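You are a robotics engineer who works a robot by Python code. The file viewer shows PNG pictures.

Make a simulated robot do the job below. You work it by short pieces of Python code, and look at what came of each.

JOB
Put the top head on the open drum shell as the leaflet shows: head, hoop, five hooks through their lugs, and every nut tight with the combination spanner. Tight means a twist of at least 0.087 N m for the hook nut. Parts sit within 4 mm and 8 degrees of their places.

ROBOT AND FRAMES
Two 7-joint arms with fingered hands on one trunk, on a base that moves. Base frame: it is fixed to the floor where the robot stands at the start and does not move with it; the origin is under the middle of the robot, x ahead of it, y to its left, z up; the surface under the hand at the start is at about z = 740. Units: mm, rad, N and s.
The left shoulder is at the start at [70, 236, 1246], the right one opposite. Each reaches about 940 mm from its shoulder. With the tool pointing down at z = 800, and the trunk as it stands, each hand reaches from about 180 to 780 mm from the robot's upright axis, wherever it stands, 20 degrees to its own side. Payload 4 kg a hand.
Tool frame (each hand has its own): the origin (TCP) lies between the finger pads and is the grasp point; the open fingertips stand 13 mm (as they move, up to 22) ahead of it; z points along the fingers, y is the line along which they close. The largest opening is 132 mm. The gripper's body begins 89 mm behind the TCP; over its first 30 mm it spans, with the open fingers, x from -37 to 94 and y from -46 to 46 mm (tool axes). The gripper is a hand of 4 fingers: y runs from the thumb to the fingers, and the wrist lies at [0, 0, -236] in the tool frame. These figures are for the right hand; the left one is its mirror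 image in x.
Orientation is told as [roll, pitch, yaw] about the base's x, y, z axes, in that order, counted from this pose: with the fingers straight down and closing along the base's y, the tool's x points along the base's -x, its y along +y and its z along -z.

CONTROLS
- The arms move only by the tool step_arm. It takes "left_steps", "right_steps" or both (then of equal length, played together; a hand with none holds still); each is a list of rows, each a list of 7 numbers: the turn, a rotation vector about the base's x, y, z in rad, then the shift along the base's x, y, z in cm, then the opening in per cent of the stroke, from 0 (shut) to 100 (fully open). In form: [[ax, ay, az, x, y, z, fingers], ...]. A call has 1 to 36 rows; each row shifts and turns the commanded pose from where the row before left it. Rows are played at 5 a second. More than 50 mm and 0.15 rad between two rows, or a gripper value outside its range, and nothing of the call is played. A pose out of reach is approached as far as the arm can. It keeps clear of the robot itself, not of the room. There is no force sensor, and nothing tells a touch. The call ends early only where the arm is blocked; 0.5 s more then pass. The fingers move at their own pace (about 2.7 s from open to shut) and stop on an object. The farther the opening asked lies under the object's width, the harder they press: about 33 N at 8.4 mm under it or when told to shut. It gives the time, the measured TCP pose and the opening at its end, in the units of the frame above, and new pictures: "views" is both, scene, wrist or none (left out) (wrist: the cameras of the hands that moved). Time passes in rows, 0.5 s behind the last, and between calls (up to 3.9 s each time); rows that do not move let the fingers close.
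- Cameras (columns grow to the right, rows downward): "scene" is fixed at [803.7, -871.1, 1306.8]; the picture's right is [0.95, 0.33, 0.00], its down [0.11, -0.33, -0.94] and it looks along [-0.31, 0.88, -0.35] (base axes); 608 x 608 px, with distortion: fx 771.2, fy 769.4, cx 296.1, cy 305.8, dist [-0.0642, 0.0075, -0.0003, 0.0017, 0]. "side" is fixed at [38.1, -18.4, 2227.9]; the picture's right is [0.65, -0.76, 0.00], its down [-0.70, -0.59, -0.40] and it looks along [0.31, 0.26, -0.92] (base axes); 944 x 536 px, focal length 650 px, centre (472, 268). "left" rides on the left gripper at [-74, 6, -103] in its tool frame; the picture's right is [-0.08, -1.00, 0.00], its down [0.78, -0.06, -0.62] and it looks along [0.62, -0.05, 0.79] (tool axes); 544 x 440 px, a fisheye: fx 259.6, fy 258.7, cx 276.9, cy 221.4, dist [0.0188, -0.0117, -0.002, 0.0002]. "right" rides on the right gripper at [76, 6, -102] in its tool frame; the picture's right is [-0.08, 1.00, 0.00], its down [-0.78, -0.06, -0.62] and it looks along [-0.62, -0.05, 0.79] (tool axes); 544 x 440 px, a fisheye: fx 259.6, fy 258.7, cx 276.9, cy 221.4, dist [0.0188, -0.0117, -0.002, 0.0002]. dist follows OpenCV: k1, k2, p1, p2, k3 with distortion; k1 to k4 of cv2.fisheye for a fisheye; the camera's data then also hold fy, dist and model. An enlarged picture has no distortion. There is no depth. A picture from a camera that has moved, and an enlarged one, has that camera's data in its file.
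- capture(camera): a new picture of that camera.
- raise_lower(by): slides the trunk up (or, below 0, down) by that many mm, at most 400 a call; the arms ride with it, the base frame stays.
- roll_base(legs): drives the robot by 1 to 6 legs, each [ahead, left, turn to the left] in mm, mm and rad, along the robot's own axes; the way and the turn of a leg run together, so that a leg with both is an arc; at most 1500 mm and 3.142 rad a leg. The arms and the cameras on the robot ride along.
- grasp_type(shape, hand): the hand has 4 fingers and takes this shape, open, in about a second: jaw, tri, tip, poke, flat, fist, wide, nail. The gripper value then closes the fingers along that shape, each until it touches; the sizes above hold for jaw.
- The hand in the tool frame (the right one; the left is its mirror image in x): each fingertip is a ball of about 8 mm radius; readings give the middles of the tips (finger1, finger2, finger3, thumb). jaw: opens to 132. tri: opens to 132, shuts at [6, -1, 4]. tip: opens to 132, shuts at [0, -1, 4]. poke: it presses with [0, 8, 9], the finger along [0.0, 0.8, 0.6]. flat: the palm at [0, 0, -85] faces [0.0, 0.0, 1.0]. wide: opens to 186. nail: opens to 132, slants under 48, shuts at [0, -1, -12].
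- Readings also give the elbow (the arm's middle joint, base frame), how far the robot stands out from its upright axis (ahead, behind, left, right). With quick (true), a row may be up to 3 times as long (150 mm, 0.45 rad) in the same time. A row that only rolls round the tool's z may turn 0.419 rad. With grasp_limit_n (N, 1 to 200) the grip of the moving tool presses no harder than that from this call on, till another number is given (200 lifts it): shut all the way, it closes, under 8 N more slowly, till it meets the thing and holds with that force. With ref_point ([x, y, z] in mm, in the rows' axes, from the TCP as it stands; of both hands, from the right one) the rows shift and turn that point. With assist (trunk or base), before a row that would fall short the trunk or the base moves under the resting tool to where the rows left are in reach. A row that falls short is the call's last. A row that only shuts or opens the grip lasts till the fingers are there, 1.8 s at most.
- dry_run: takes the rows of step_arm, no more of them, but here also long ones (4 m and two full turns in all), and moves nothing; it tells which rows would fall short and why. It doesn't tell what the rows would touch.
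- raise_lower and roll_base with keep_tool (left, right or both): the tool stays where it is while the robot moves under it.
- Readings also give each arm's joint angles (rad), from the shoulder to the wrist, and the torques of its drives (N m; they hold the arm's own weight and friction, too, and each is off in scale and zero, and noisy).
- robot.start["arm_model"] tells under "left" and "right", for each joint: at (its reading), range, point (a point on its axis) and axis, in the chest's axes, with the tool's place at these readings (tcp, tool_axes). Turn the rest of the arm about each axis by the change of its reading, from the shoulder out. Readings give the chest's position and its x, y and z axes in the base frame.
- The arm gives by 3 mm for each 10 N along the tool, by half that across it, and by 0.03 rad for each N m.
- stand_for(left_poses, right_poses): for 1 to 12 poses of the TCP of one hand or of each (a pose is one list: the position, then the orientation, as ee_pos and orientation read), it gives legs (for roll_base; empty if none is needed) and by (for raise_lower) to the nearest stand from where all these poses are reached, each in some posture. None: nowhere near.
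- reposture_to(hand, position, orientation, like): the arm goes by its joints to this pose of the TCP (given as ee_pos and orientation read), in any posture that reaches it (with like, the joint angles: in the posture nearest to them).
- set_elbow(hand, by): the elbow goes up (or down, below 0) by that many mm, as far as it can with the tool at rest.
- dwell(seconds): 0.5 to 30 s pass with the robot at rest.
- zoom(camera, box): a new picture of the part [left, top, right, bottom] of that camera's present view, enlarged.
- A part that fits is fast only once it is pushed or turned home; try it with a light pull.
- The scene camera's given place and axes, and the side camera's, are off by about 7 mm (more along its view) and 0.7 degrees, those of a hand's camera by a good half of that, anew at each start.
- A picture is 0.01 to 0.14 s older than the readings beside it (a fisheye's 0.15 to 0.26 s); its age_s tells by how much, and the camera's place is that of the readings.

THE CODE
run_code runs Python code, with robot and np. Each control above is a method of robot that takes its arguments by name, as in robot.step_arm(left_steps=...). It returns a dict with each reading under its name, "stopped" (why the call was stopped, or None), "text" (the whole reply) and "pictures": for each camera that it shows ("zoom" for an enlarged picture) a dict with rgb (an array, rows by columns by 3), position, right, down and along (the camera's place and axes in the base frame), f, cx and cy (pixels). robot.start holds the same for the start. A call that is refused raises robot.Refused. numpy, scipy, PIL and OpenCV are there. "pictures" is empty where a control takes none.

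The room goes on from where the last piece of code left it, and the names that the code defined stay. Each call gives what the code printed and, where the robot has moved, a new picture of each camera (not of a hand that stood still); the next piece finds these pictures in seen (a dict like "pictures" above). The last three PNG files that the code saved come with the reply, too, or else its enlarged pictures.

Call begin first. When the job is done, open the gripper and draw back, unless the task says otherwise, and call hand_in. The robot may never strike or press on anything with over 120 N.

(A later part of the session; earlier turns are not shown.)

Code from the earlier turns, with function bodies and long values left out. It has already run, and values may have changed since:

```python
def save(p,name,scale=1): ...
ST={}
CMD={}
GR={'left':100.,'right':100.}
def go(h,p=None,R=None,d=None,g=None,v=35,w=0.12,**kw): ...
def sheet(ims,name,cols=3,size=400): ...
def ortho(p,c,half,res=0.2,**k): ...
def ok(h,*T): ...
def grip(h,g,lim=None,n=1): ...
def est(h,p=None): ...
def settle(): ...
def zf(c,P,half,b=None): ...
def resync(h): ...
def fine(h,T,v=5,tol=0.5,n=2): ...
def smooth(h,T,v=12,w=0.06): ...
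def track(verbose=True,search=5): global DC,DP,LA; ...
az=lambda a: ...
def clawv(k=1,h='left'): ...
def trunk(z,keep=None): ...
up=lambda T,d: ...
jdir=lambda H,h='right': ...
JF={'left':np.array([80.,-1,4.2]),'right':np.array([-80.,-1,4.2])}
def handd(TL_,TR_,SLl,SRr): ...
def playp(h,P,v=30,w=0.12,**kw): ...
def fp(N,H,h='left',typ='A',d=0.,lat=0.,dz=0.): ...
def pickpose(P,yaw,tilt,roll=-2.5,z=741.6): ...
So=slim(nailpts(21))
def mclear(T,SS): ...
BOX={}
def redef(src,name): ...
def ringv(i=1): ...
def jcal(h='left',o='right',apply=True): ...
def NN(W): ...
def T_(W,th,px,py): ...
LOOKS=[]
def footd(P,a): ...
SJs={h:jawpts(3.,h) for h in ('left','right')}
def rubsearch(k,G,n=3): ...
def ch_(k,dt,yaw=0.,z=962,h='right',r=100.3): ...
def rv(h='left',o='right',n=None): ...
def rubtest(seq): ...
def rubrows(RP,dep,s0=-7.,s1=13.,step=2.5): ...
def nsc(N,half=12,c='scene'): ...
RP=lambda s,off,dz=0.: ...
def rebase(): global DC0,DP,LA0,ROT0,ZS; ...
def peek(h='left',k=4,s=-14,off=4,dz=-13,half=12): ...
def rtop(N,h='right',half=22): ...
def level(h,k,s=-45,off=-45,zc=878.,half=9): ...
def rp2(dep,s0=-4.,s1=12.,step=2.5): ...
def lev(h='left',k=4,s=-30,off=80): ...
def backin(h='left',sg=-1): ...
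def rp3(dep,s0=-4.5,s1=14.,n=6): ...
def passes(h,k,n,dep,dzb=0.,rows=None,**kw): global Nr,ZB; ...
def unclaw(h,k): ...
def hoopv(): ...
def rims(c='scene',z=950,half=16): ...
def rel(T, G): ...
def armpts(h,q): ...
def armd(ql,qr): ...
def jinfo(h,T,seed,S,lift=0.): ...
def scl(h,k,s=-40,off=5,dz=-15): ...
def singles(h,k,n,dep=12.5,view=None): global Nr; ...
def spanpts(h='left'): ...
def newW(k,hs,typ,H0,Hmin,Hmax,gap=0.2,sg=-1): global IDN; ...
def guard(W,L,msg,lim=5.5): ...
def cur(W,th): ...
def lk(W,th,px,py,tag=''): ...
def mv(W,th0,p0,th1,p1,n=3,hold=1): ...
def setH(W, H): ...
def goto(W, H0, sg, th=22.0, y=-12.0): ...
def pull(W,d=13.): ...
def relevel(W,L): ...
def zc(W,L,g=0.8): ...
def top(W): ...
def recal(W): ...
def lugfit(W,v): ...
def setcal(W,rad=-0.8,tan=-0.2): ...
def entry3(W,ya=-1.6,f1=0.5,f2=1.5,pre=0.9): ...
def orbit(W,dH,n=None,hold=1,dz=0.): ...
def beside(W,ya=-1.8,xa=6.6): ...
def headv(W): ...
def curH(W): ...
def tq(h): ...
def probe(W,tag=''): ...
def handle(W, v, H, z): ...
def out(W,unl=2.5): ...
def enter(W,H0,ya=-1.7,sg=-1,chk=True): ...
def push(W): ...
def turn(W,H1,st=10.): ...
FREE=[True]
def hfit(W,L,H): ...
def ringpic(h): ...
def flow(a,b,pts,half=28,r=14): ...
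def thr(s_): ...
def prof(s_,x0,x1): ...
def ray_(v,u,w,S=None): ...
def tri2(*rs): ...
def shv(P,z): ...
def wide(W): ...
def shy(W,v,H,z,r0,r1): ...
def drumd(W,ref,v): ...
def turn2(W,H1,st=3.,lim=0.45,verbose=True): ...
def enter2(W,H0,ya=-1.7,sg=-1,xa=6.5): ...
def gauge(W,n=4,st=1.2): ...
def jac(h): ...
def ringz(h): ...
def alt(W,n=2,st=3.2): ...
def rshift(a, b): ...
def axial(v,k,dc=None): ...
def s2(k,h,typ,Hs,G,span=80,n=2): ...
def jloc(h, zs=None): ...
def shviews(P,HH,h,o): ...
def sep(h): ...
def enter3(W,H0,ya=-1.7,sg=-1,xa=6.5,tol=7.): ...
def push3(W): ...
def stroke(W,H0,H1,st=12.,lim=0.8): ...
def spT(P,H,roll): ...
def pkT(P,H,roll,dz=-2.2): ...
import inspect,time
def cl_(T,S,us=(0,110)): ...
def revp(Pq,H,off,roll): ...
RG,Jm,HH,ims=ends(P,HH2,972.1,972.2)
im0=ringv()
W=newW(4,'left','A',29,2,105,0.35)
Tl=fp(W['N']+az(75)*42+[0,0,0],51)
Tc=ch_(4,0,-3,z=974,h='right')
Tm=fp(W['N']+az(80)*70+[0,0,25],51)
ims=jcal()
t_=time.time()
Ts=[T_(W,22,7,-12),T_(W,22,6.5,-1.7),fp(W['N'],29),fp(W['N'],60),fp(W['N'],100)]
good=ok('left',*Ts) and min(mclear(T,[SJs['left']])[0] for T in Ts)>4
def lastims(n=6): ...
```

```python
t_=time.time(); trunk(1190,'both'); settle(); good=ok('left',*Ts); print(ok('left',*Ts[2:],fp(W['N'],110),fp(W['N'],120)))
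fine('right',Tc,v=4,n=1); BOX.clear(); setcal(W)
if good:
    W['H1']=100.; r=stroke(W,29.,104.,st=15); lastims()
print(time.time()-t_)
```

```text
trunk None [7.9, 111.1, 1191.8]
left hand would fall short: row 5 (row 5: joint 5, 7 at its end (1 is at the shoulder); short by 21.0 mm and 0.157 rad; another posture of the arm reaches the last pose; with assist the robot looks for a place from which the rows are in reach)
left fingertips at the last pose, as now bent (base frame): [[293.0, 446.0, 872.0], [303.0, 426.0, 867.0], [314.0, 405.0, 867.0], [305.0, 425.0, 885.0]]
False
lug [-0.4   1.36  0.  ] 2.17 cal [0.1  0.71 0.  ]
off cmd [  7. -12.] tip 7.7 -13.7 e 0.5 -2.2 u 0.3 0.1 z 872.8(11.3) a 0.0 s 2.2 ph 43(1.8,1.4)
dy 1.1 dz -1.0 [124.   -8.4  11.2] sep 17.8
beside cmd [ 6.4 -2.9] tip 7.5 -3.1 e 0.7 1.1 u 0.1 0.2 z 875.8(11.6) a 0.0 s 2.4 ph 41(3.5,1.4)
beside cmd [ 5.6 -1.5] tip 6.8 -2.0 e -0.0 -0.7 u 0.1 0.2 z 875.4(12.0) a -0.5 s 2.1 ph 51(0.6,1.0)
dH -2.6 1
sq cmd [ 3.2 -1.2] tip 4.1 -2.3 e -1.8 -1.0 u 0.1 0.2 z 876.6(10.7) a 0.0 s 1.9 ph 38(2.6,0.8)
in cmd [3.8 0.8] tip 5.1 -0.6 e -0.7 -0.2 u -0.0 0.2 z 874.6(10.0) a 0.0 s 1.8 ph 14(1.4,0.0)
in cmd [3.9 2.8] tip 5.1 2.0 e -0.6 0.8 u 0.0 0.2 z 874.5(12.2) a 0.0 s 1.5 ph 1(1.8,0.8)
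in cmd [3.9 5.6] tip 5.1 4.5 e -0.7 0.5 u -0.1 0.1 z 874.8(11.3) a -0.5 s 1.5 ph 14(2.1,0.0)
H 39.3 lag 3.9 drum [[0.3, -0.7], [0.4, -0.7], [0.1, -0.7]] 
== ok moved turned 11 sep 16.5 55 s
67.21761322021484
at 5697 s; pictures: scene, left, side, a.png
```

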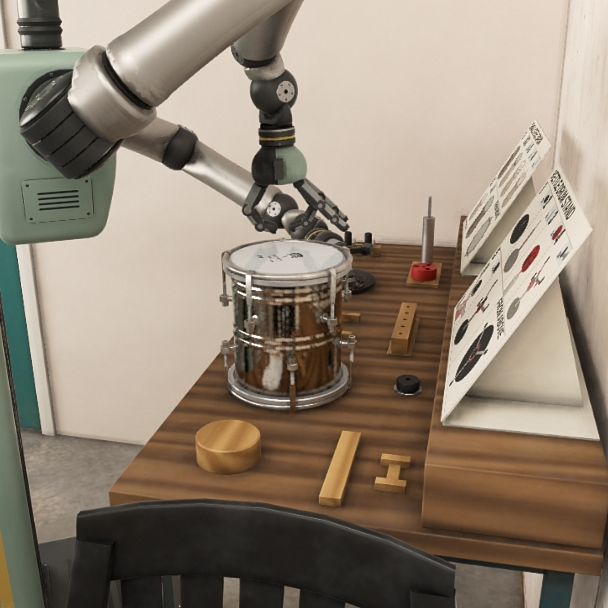

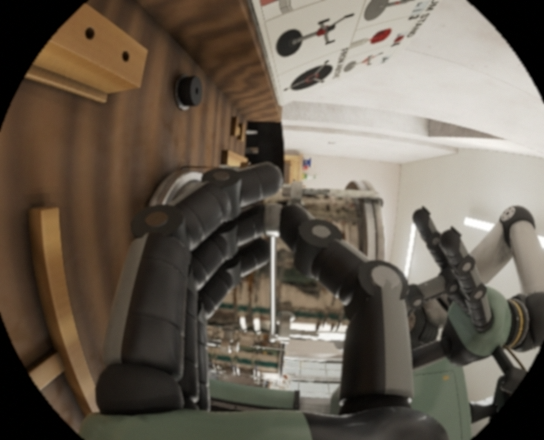

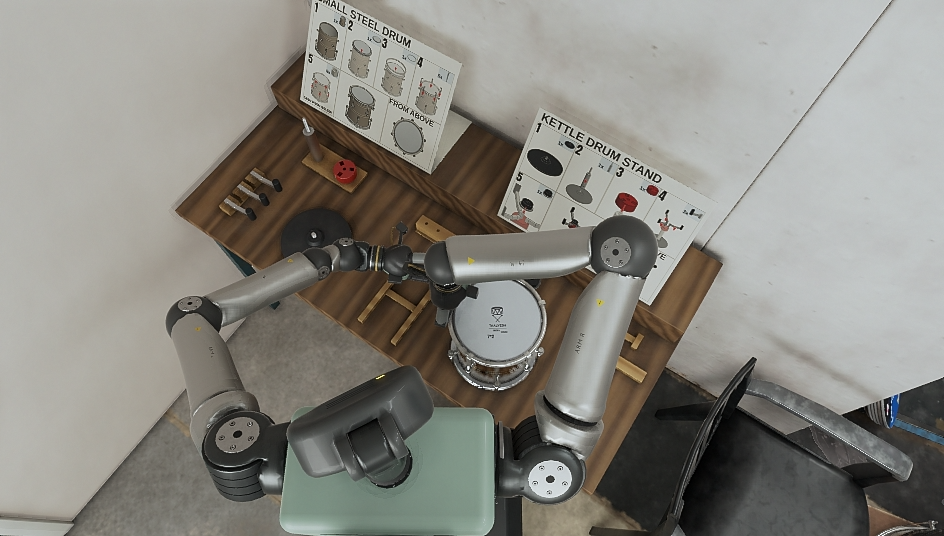

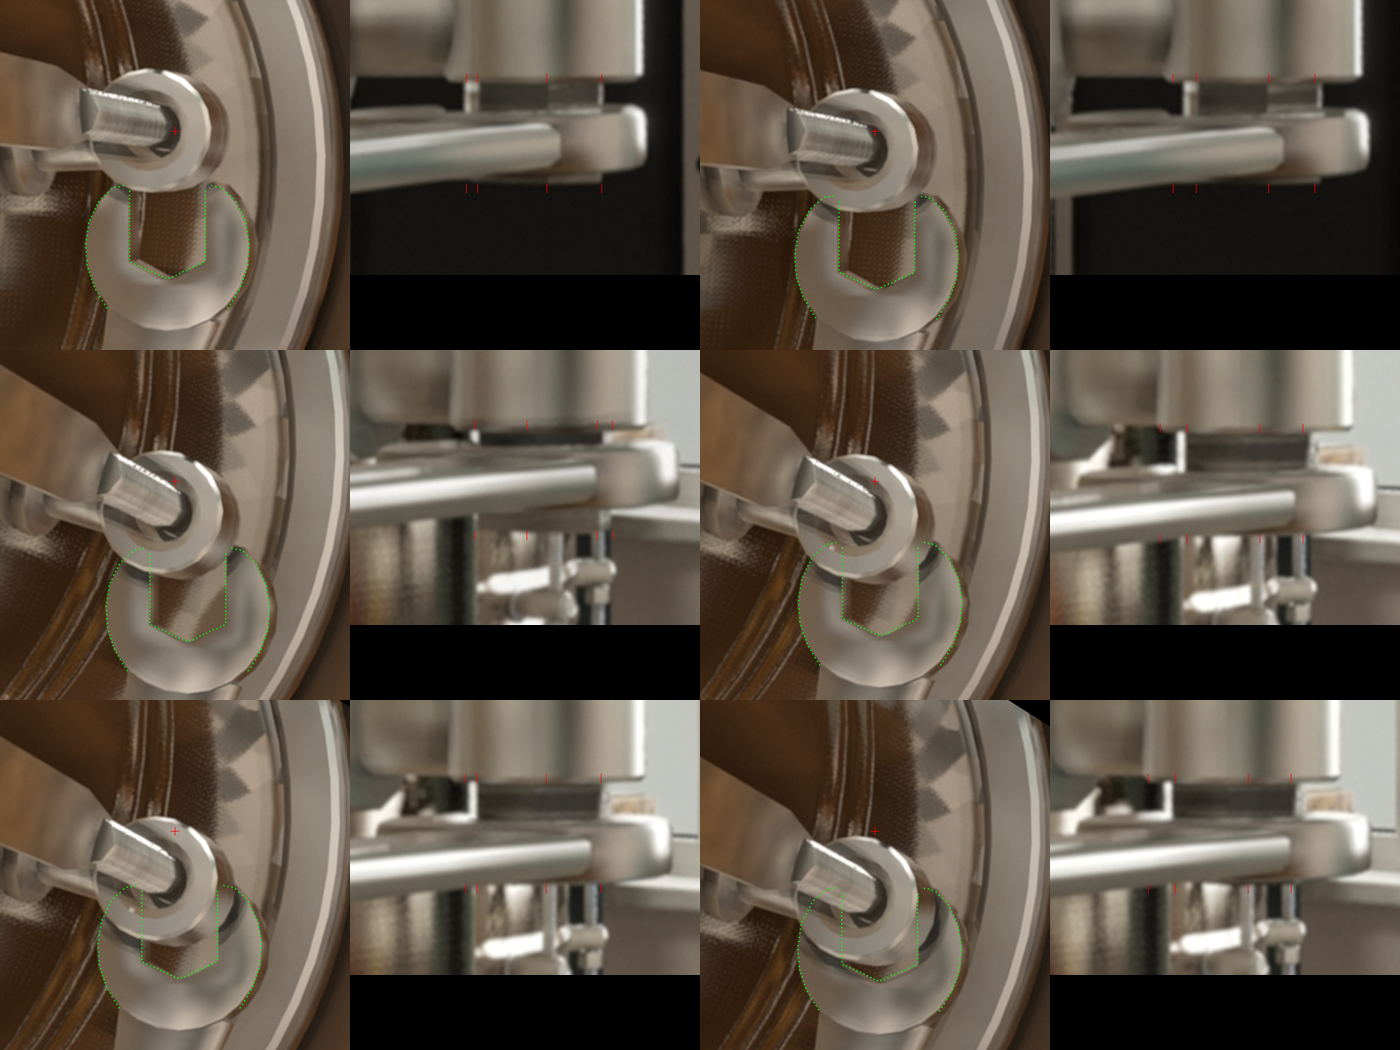

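```python
t_=time.time(); d=track(); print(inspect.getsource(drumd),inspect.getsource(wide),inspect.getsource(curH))
r=turn2(W,104,16.2,lim=1.0); print(r,sep('left')); track(); v=W['wv']; save(ortho(v,W['N']+az(80)*30,60,0.15),'a.png'); save(headv(W),'b.png'); print(time.time()-t_)
```

```text
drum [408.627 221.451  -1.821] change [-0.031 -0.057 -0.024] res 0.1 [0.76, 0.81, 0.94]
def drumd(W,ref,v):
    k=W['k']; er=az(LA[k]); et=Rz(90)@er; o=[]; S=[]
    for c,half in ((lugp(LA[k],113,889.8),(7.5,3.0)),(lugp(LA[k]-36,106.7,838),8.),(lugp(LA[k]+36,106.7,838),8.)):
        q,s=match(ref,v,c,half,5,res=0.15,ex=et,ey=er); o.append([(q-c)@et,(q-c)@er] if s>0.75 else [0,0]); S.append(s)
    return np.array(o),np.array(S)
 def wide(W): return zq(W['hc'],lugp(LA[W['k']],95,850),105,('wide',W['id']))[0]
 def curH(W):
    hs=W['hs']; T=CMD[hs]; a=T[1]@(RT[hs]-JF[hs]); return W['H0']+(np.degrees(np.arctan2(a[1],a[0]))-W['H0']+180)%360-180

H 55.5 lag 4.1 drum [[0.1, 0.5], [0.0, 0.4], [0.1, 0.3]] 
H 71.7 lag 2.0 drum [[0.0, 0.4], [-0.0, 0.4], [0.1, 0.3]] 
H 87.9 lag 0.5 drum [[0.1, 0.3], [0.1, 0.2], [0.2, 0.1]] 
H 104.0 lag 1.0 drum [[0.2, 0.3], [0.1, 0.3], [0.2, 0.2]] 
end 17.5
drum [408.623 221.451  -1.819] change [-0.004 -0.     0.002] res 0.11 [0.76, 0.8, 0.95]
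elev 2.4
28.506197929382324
at 5702 s; pictures: scene, left, side, a.png, b.png
```

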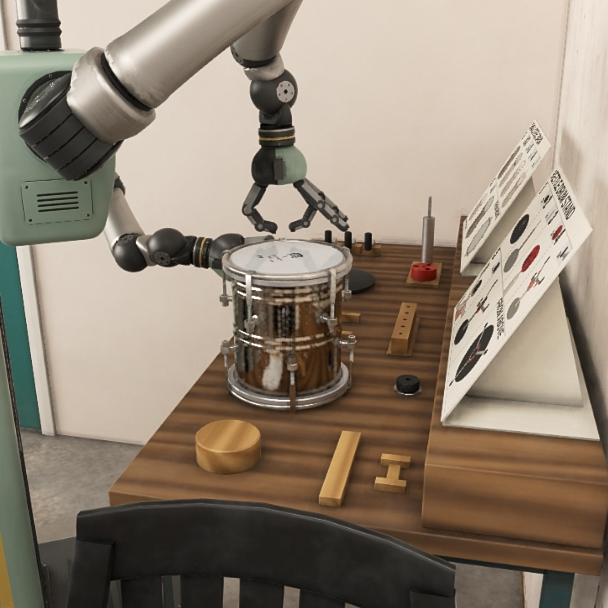

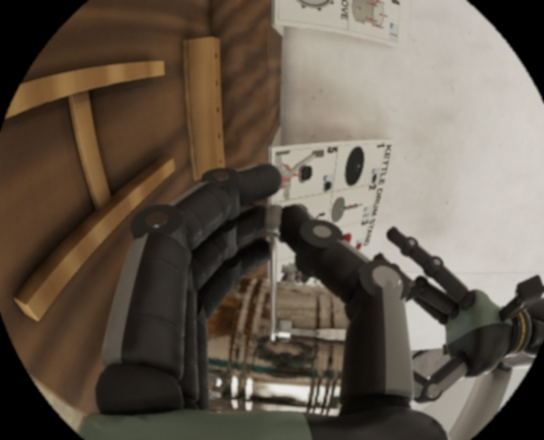

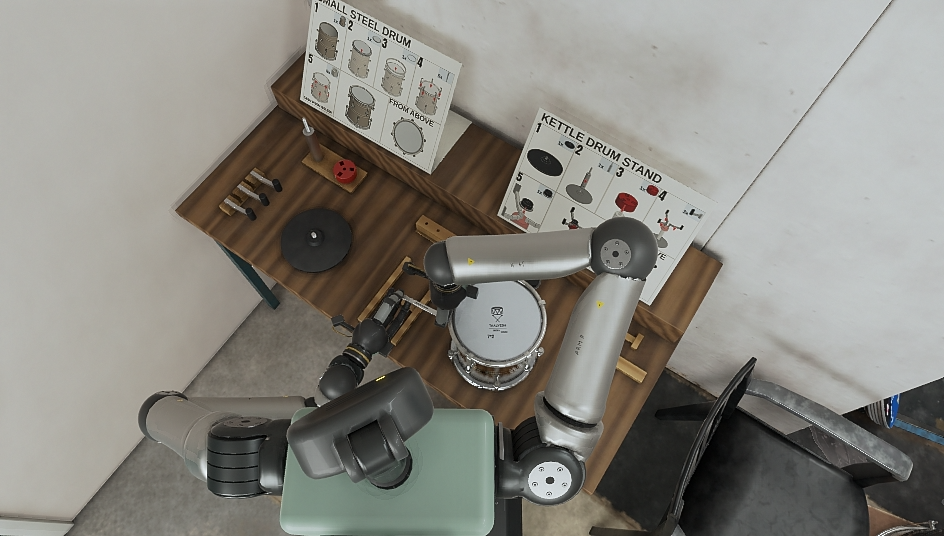

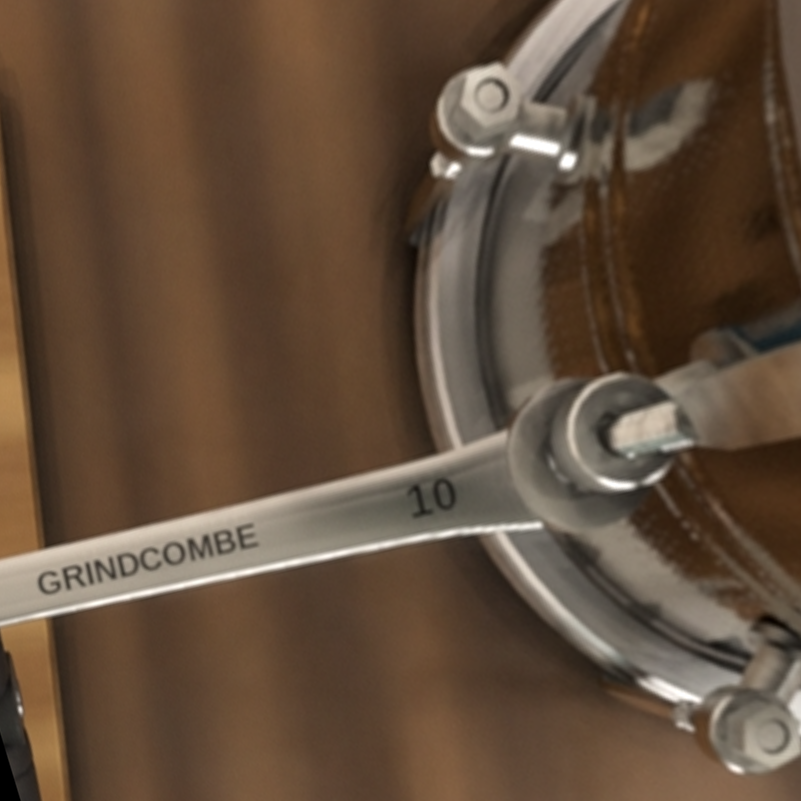

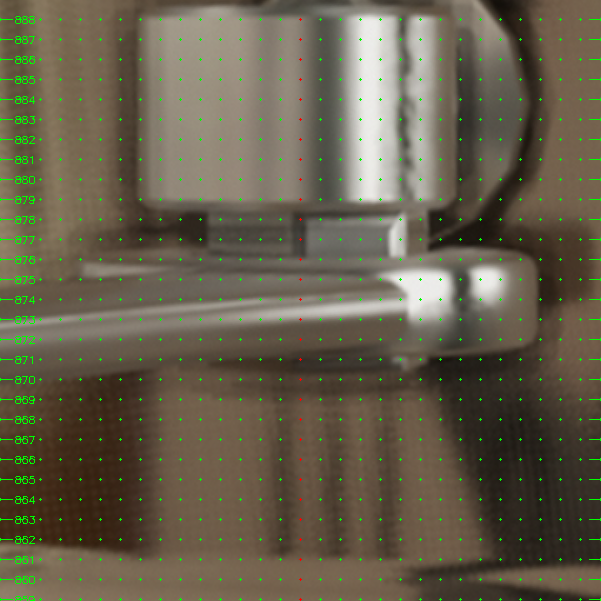

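```python
W['turned']=76.; W['lugmax']=1.6
def more(W,n,H1,back_=62.,st=31):
    for i in range(n):
        He=curH(W); out(W); H0=He-back_
        r=stroke(W,H0,H1,st=st,lim=1.4)
        if r[1]!='end': return r
    return r
t_=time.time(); r=more(W,2,105.); lastims(); print(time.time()-t_,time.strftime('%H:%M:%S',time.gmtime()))
```

```text
off cmd [  7. -12.] tip 11.3 -10.9 e 4.1 1.2 u 0.2 0.7 z 879.6(10.0) a 1.0 s 1.6 ph 54(4.4,1.0)
dy -0.7 dz 3.9 [124.   -8.4  15.1] sep 17.0
beside cmd [ 5.8 -3.2] tip 7.2 -4.0 e 0.7 0.7 u 0.2 0.7 z 873.3(12.4) a -1.0 s 1.8 ph 53(2.1,0.9)
beside cmd [ 5.3 -3.8] tip 6.5 -3.6 e -0.0 1.1 u 0.3 0.7 z 874.5(12.8) a 0.0 s 1.9 ph 56(2.0,1.5)
beside cmd [ 5.3 -2. ] tip 6.5 -2.2 e -0.1 -0.5 u 0.3 0.7 z 875.4(11.8) a -1.0 s 2.0 ph 56(2.3,0.4)
dH -1.7 4
sq cmd [ 3.2 -1.4] tip 3.1 -2.2 e -2.4 -0.4 u 0.3 0.7 z 875.6(9.7) a -0.5 s 1.5 ph 19(3.7,1.4)
in cmd [3.8 0.6] tip 4.8 0.2 e -0.6 1.0 u 0.3 0.7 z 875.2(10.0) a 0.0 s 1.6 ph 21(3.4,1.3)
Traceback (most recent call last):
  File "code706", line 27, in push3
    p=cur(W,0); zc(W,L,0.4); st=2.0 if ty<0 and not bad else 1.3 if bad else min(2.8,6.3-ty); mv(W,0,p,0,p+[0.6 if i==0 else 0.05,st],2,0); t0=ty; L=lk(W,0,5.3,max(ty+1.5,-1),'in'); tx,ty=L['tip']
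                                                                                                                                                     ~~^^^^^^^^^^^^^^^^^^^^^^^^^^^^^
  File "code626", line 4, in lk
    L=look(W,th,px,py); guard(W,L,tag); W['L']=L; print(tag,'cmd',cur(W,th).round(1),lp(L)); return L
                        ~~~~~^^^^^^^^^
  File "code625", line 3, in guard
    if f['s']<1.3 or s['sc']<2.5 or np.abs(L['e']).max()>lim or abs(f['ang']-W['ang0'])>5 or np.abs(L['ld']).max()>W.get('lugmax',1.0) or not 10.5<ft[1,1]-ft[3,1]<21: halt(W,'guard '+msg+' | '+lp(L)+' lug %s fy %s'%(L['ld'],ft[:,1]),f['im'],s['im'],s['k']['im'],s['nf']['im'])
                                                                                                                                                                       ~~~~^^^^^^^^^^^^^^^^^^^^^^^^^^^^^^^^^^^^^^^^^^^^^^^^^^^^^^^^^^^^^^^^^^^^^^^^^^^^^^^^^^^^^^^^^^^^^^^^^^^^^^^^^
  File "code463", line 15, in halt
    sheet(list(ims),'c.png',2,600); raise RuntimeError(msg)
                                    ^^^^^^^^^^^^^^^^^^^^^^^
RuntimeError: guard in | tip 4.6 3.3 e -0.7 1.7 u 0.3 0.7 z 875.2(10.5) a -0.5 s 1.3 ph 21(3.6,1.9) lug [ 0.689 -0.685] fy [ 6.4  8.2  7.1 -8.8]
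at 5717 s; pictures: scene, left, side, c.png
```

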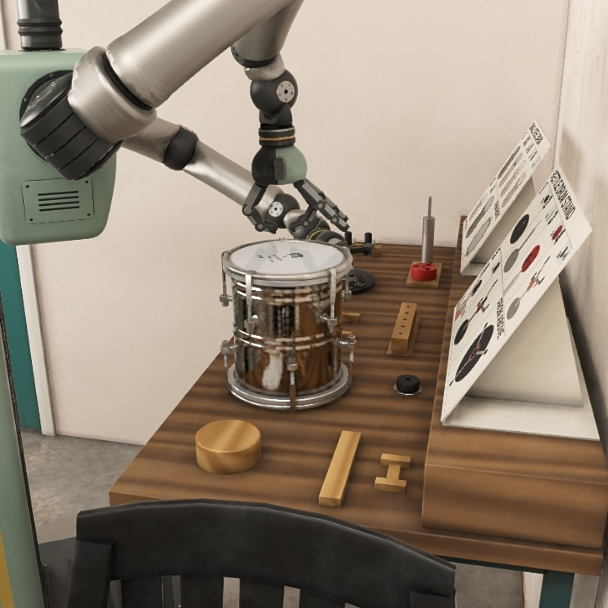

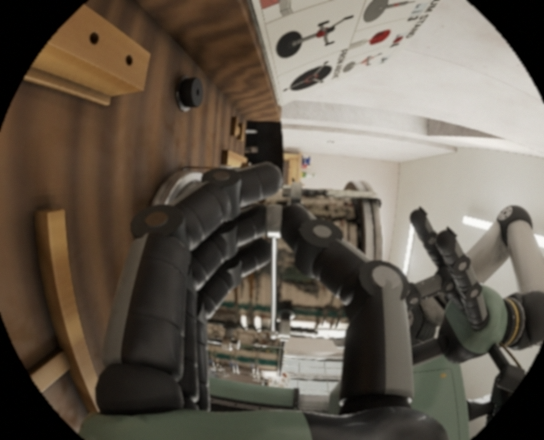

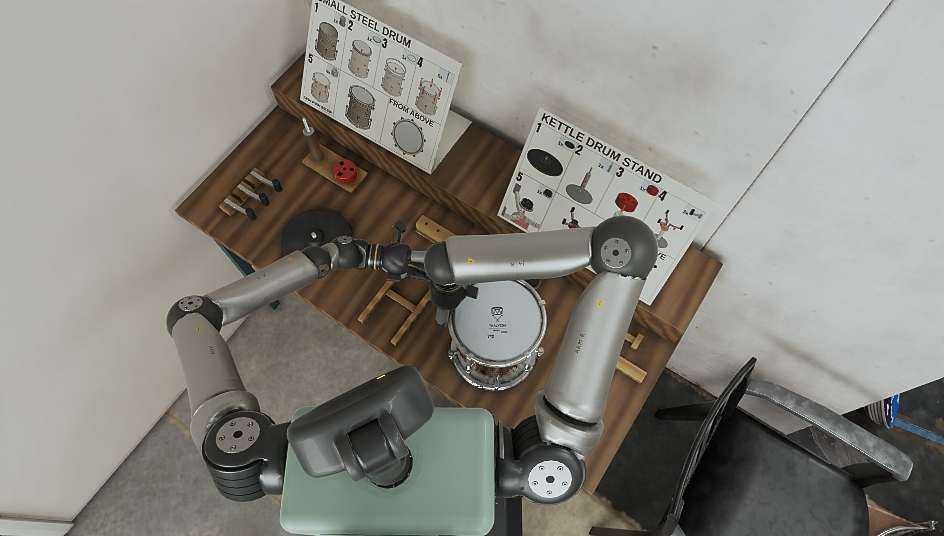

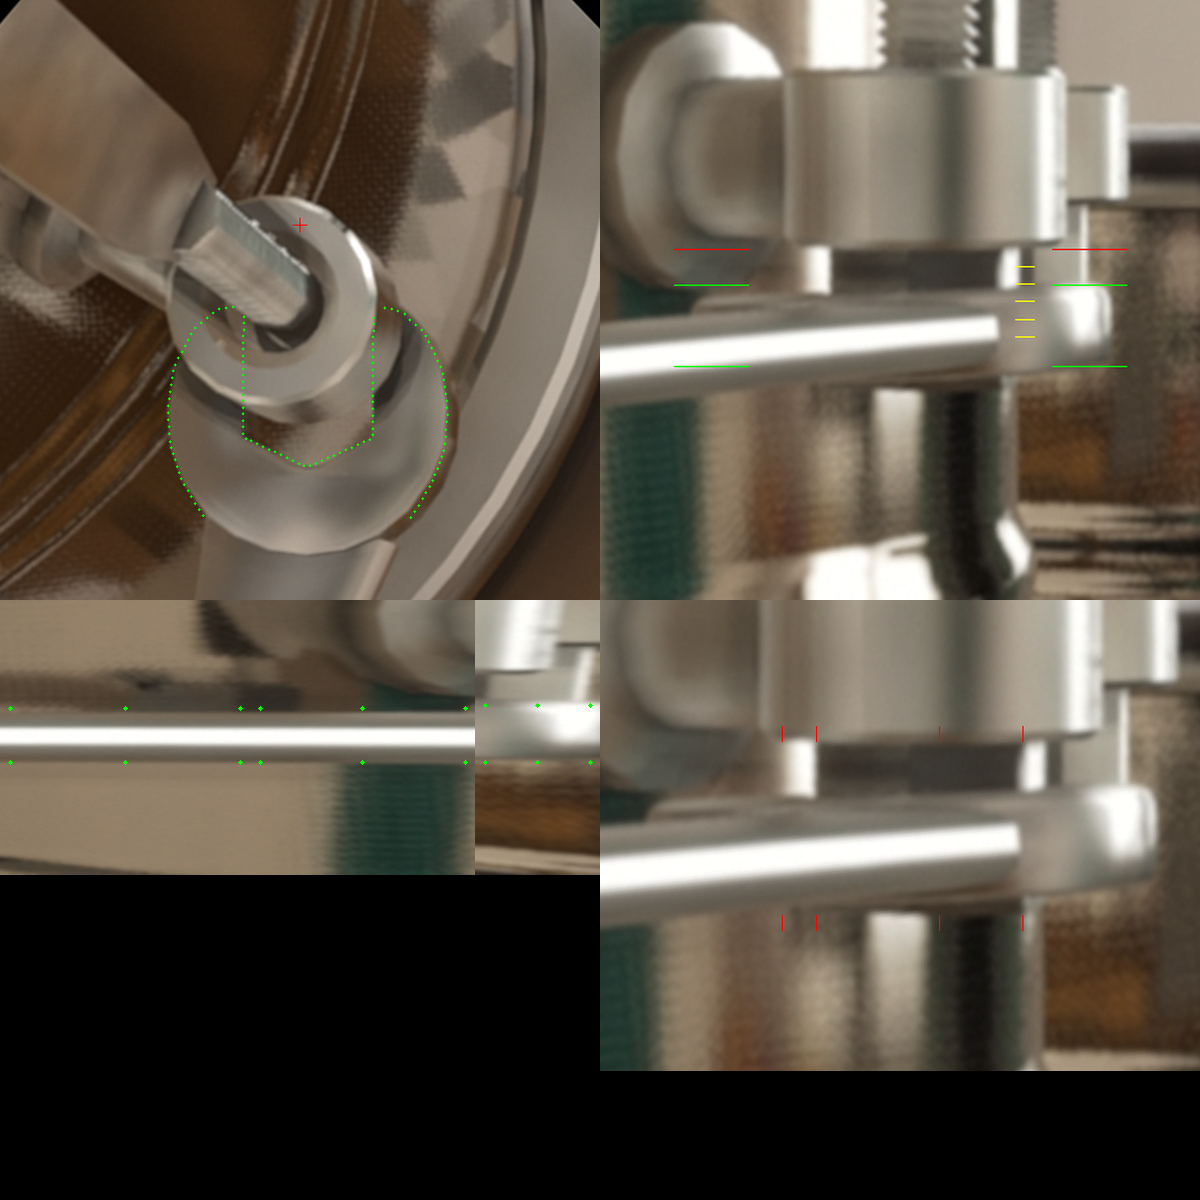

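```python
redef(inspect.getsource(guard).replace("f['s']<1.3","f['s']<(0.95 if msg=='in' else 1.15)"),'guard')
def fin(W,H1,push=2.3,st=31):
    if push: p=cur(W,0); mv(W,0,p,0,p+[0.1,push],2,0)
    Ha=curH(W); r=turn2(W,H1,(H1-Ha)/np.ceil((H1-Ha)/st)+0.01,lim=1.4); W['turned']=W.get('turned',0)+curH(W)-Ha-2; print(r,W['turned']); return r
t_=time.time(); r=fin(W,105.,2.2)
if r=='end': r=more(W,2,105.)
lastims(); print(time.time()-t_,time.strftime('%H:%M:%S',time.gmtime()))
```

```text
Traceback (most recent call last):
  File "code738", line 4, in fin
    Ha=curH(W); r=turn2(W,H1,(H1-Ha)/np.ceil((H1-Ha)/st)+0.01,lim=1.4); W['turned']=W.get('turned',0)+curH(W)-Ha-2; print(r,W['turned']); return r
                  ~~~~~^^^^^^^^^^^^^^^^^^^^^^^^^^^^^^^^^^^^^^^^^^^^^^^
  File "code686", line 15, in turn2
    orbit(W,min(st,H1-H),n=2,hold=0); H=curH(W); v=wide(W); d,S=drumd(W,ref,v); y=shy(W,v,H,z,58,74)-shy(W,v,H,z,24,32); W['log'].append((H,y,d)); W['wv']=v
    ~~~~~^^^^^^^^^^^^^^^^^^^^^^^^^^^
  File "code640", line 3, in orbit
    P=[fp(N+Rz(dH*s)@r+[0,0,dz*s],Ha+dH*s,hs,W['typ']) for s in ease(n,0.5)]; play({hs:P+[P[-1]]*hold}); return Ha+dH
                                                                              ~~~~^^^^^^^^^^^^^^^^^^^^^
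  File "code180", line 6, in play
    r=upd(robot.step_arm(views=views,**args,**kw)); LAST['r']=r
          ~~~~~~~~~~~~~~^^^^^^^^^^^^^^^^^^^^^^^^^
Refused: row 1 steps farther than a row can; nothing moved
at 5719 s; pictures: scene, side, 12240_zoom.png
```

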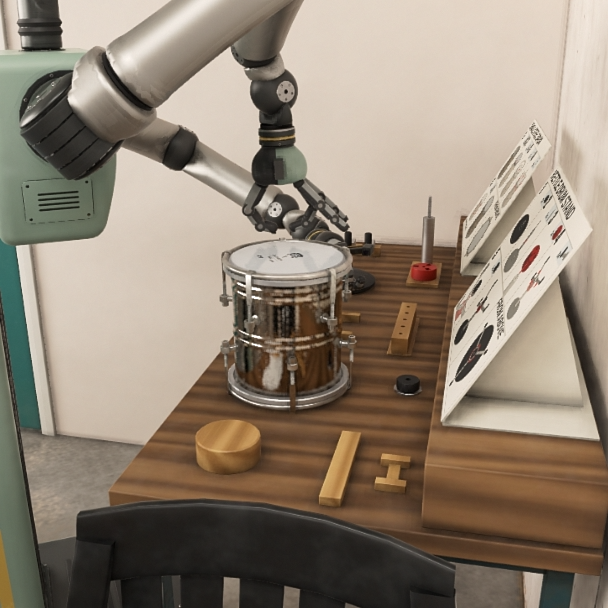

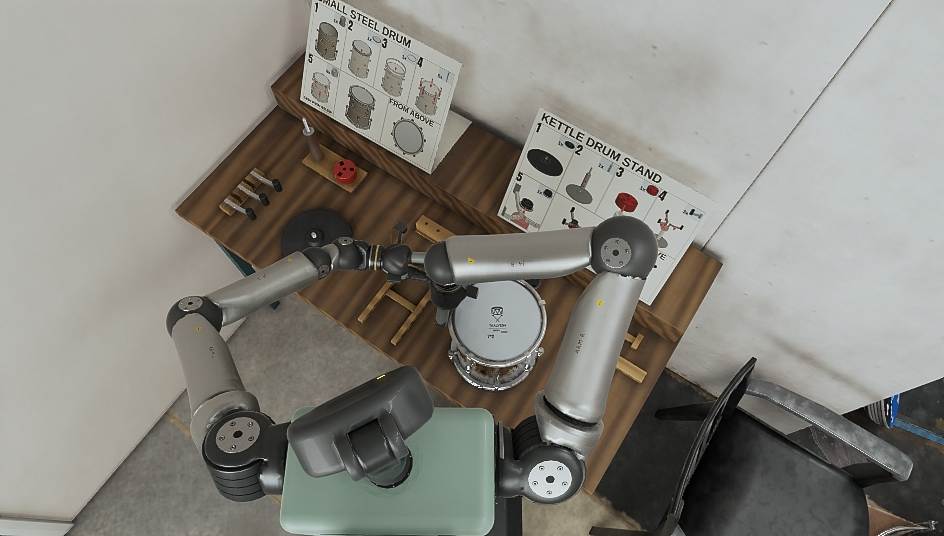

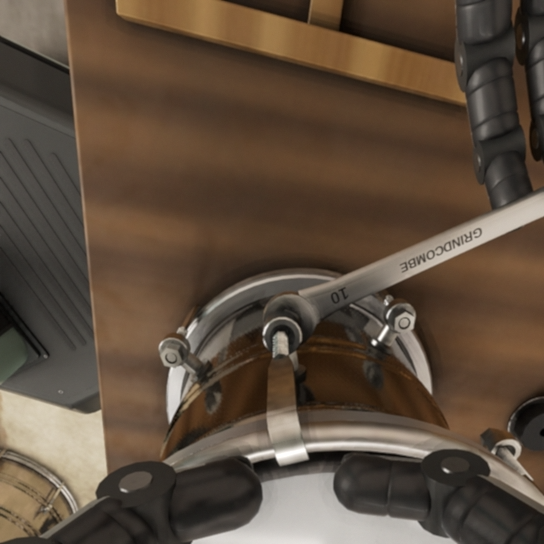

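```python
redef(inspect.getsource(turn2).replace("orbit(W,min(st,H1-H),n=2,hold=0)","orbit(W,min(st,H1-H),n=max(2,int(np.ceil(min(st,H1-H)/5.5))),hold=0)").replace("lag-l0>1.6","lag-l0>3.5"),'turn2')
t_=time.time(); r=fin(W,105.,0)
if r=='end': r=more(W,2,105.)
lastims(); print(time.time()-t_,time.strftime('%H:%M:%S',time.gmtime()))
```

```text
H 61.9 lag 3.9 drum [[0.0, 0.1], [0.0, 0.1], [0.0, 0.1]] 
H 83.5 lag 1.3 drum [[-0.1, -0.0], [-0.1, -0.0], [-0.1, -0.0]] 
H 105.0 lag 0.8 drum [[0.1, 0.0], [0.0, 0.1], [0.1, 0.0]] 
end 138.65491338511035
off cmd [  7. -12.] tip 8.9 -11.2 e 1.9 0.8 u 0.3 0.7 z 873.9(12.0) a 0.0 s 1.9 ph 56(2.9,0.8)
dy -1.7 dz 2.0 [124.  -10.1  17.1] sep 16.7
beside cmd [ 6.7 -4.1] tip 6.2 -4.7 e -0.3 -0.1 u 0.3 0.6 z 875.7(12.6) a -1.0 s 1.9 ph 55(2.3,0.5)
beside cmd [ 6.9 -1.2] tip 7.2 -2.3 e 0.7 -0.6 u 0.3 0.6 z 875.7(10.9) a -1.0 s 1.9 ph 57(2.5,1.2)
dH -1.6 3
sq cmd [ 4.  -0.6] tip 4.6 -1.1 e -0.8 0.4 u 0.4 0.5 z 875.6(10.9) a 1.5 s 1.5 ph 18(3.0,0.4)
in cmd [4.6 1.4] tip 4.5 -1.0 e -0.8 -1.5 u 0.3 0.5 z 875.4(11.1) a -0.5 s 1.6 ph 18(3.1,1.4)
in cmd [4.7 2.7] tip 4.7 2.5 e -0.5 1.8 u 0.4 0.4 z 875.4(10.1) a 0.0 s 1.4 ph 18(3.1,0.6)
in cmd [4.7 5.5] tip 4.3 5.8 e -0.9 1.6 u 0.4 0.5 z 875.2(11.5) a -3.0 s 1.2 ph 20(2.7,0.6)
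H 62.6 lag 4.4 drum [[-0.1, 0.0], [-0.2, 0.1], [-0.2, 0.0]] 
H 83.8 lag 0.8 drum [[-0.6, 0.4], [-0.7, 0.7], [-0.8, 0.3]] 
H 105.0 lag 1.4 drum [[-0.4, 0.3], [-0.5, 0.6], [-0.6, 0.2]] 
== ok end turned 200 sep 17.8 63 s
off cmd [  7. -12.] tip 7.2 -11.4 e -1.1 -0.1 u -1.0 -0.0 z 873.8(11.4) a 0.0 s 2.2 ph 13(2.9,0.3)
dy 3.6 dz -0.9 [124.   -6.5  17.1] sep 17.1
beside cmd [ 6.9 -5.2] tip 8.1 -4.6 e 0.3 -0.7 u -1.0 -0.0 z 874.7(5.5) a 0.0 s 2.1 ph 54(2.9,1.1)
beside cmd [ 5.8 -2.4] tip 9.3 -0.9 e 1.5 0.1 u -1.0 -0.0 z 874.9(3.8) a 1.0 s 1.4 ph 5(3.3,0.4)
beside cmd [ 3.8 -3.2] tip 9.0 -0.5 e 1.2 0.6 u -1.0 -0.0 z 875.0(3.3) a 4.0 s 1.5 ph 57(3.9,0.5)
beside cmd [ 2.  -4.3] tip 7.6 -2.0 e -0.2 -0.9 u -1.0 0.0 z 876.2(2.9) a 3.5 s 1.5 ph 55(4.2,2.6)
dH -2.1 3
Traceback (most recent call last):
  File "code706", line 37, in stroke
    t_=time.time(); LOOKS.clear(); r=enter3(W,H0); r2=None
                                     ~~~~~~^^^^^^
  File "code706", line 23, in enter3
    L=lk(W,0,5.5,ya,'sq'); return push3(W)
  File "code626", line 4, in lk
    L=look(W,th,px,py); guard(W,L,tag); W['L']=L; print(tag,'cmd',cur(W,th).round(1),lp(L)); return L
                        ~~~~~^^^^^^^^^
  File "code463", line 15, in halt
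    sheet(list(ims),'c.png',2,600); raise RuntimeError(msg)
                                    ^^^^^^^^^^^^^^^^^^^^^^^
RuntimeError: guard sq | tip 6.3 -4.2 e -0.5 -3.0 u -0.9 0.1 z 873.2(3.4) a 5.0 s 1.6 ph 18(2.5,0.2) lug [0.812 0.654] fy [ 6.5  7.3  6.3 -6.4]
at 5763 s; pictures: scene, left, side, c.png
```

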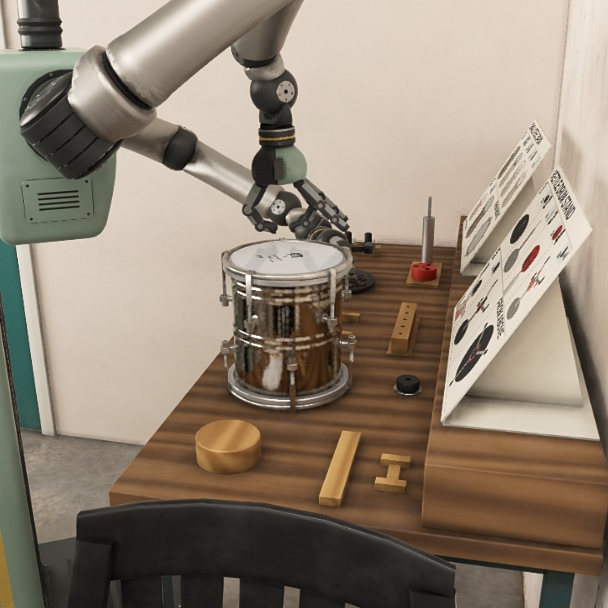

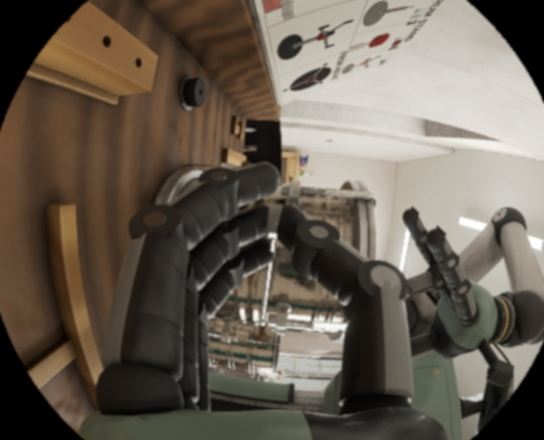

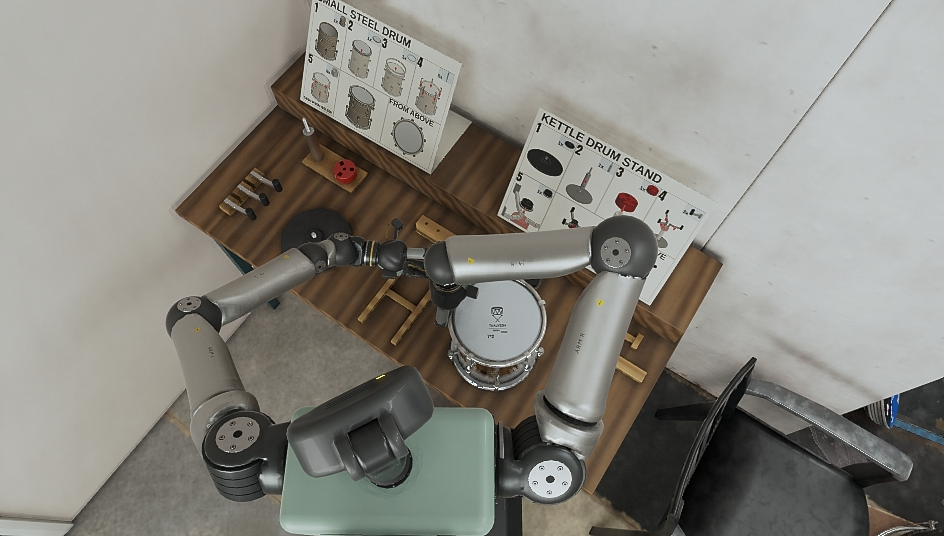

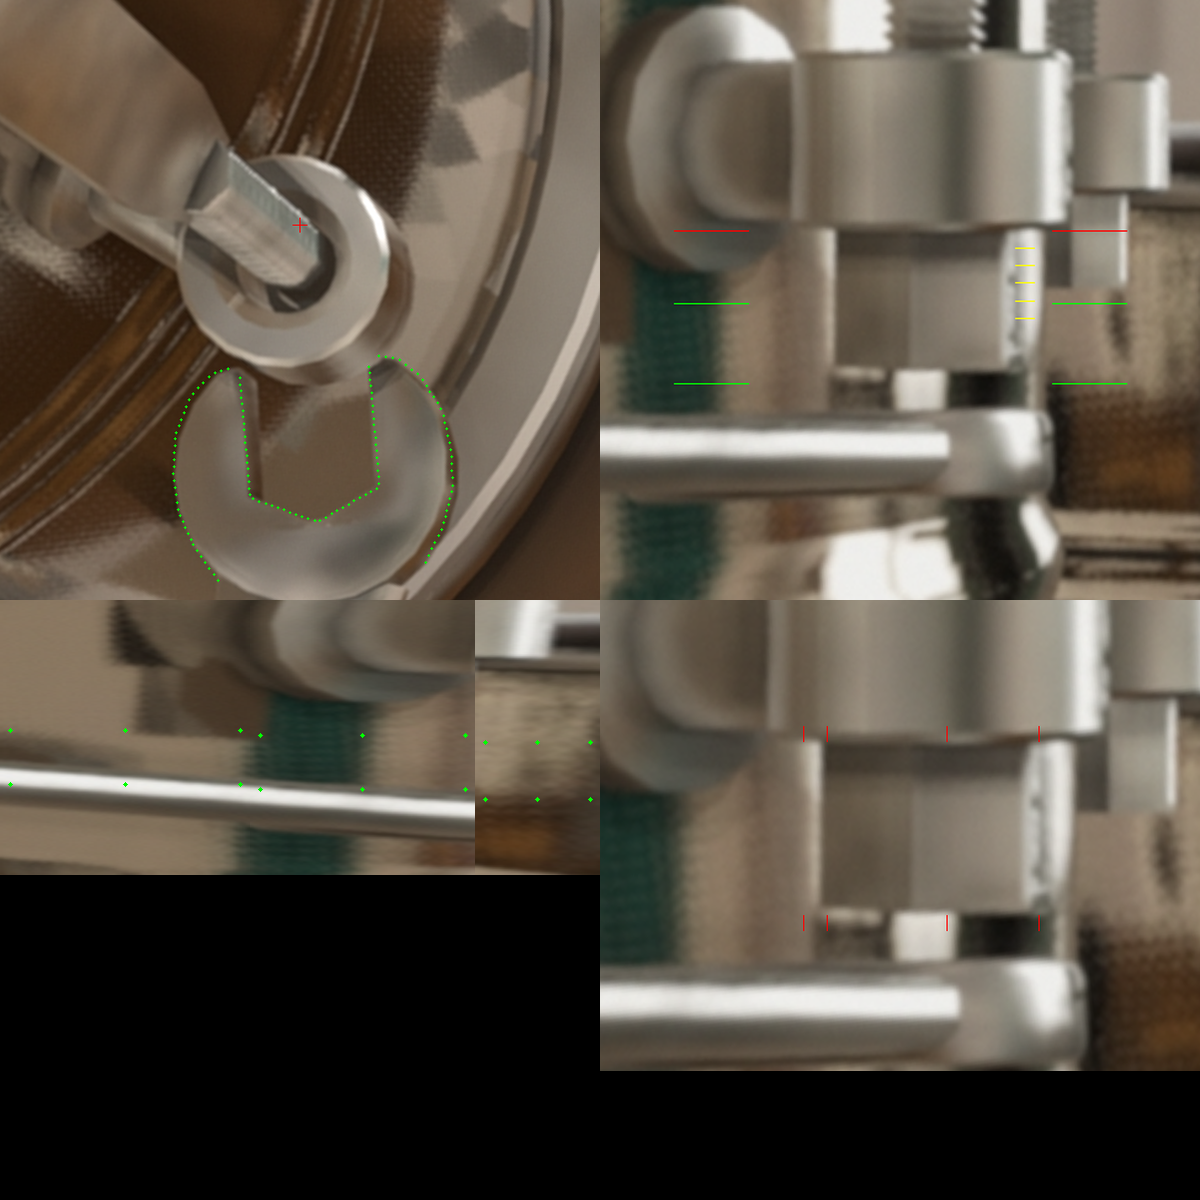

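```python
print(sep('left'), np.array(ST['left_fingertips']), ST['left_grip_width'], GR, W['turned'])
t,R=est('left'); a_=zf('left',t+R@[10,0,4],25); b_=zf('right',t+R@[5,0,4],30); sheet([a_,b_],'a.png',2,600)
```

```text
13.7 [[-23.3   6.5   3.5]
 [  0.2   7.3   4.5]
 [ 23.2   6.3   4.7]
 [ -0.2  -6.4   3.4]] 0.0 {'left': 0.0, 'right': 14.0} 200.25147879002637
at 5763 s; pictures: a.png
```

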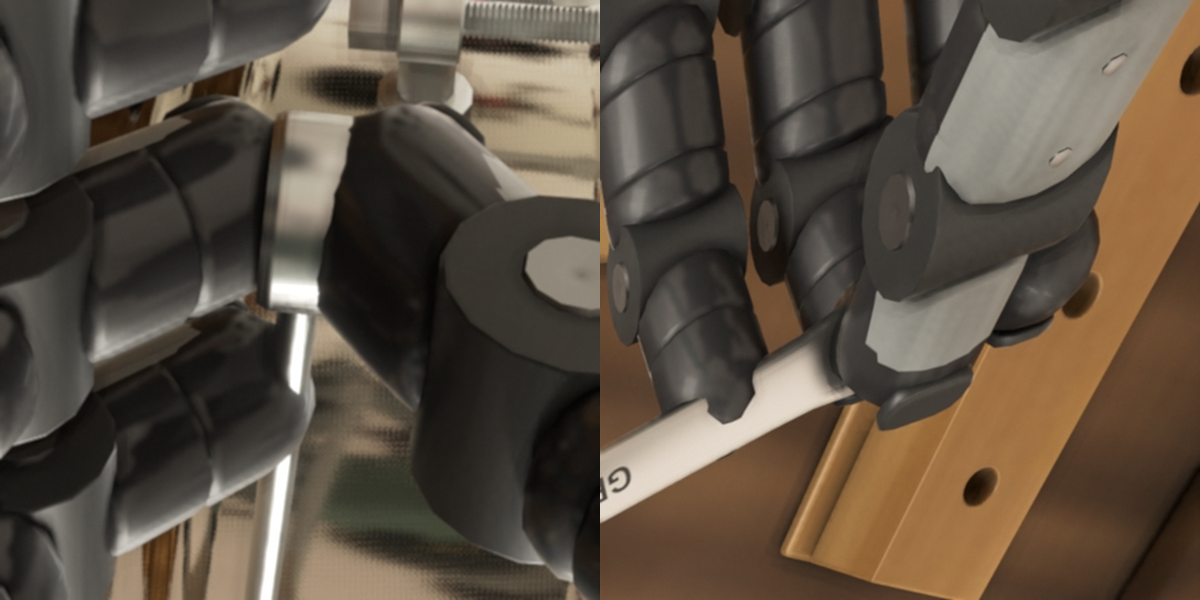

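```python
t_=time.time(); j=jdir(curH(W),'left'); go('left',d=-j*24,v=8); JF['left']=np.array([122.,1.5,25.]); P=np.array([450,440,925.]); HH=50.
TL=fp(P-az(HH)*56,HH); smooth('left',TL,v=22); TRu=pickpose(P,HH+180,0,z=P[2]+35)
playp('right',[up(CMD['right'],45),up(TRu,60),TRu],v=40,w=0.145); resync('right'); resync('left'); FREE[0]=2
save(shviews(P,HH,'left','right'),'e.png'); ims=jcal(apply=False); sheet(ims,'a.png',3,480); print(sep('left'),time.time()-t_)
```

```text
J [122.144   2.368  26.399] {'s': 8.94, 'mg': 0.83, 'sc': [4.3, 3.8, 1.2], 'y55': 2.29, 'sl': 0.0, 'sl2': 0.0, 'th': 3.7, 'yj': 3.1, 'P': [412.81, 396.57, 922.73]} {'lat': 1.28, 'dep': -0.72, 'ang': -1.0, 's': 2.43} cam above jaws 4.6
13.7 15.603088855743408
at 5769 s; pictures: scene, right, left, side, e.png, a.png
```

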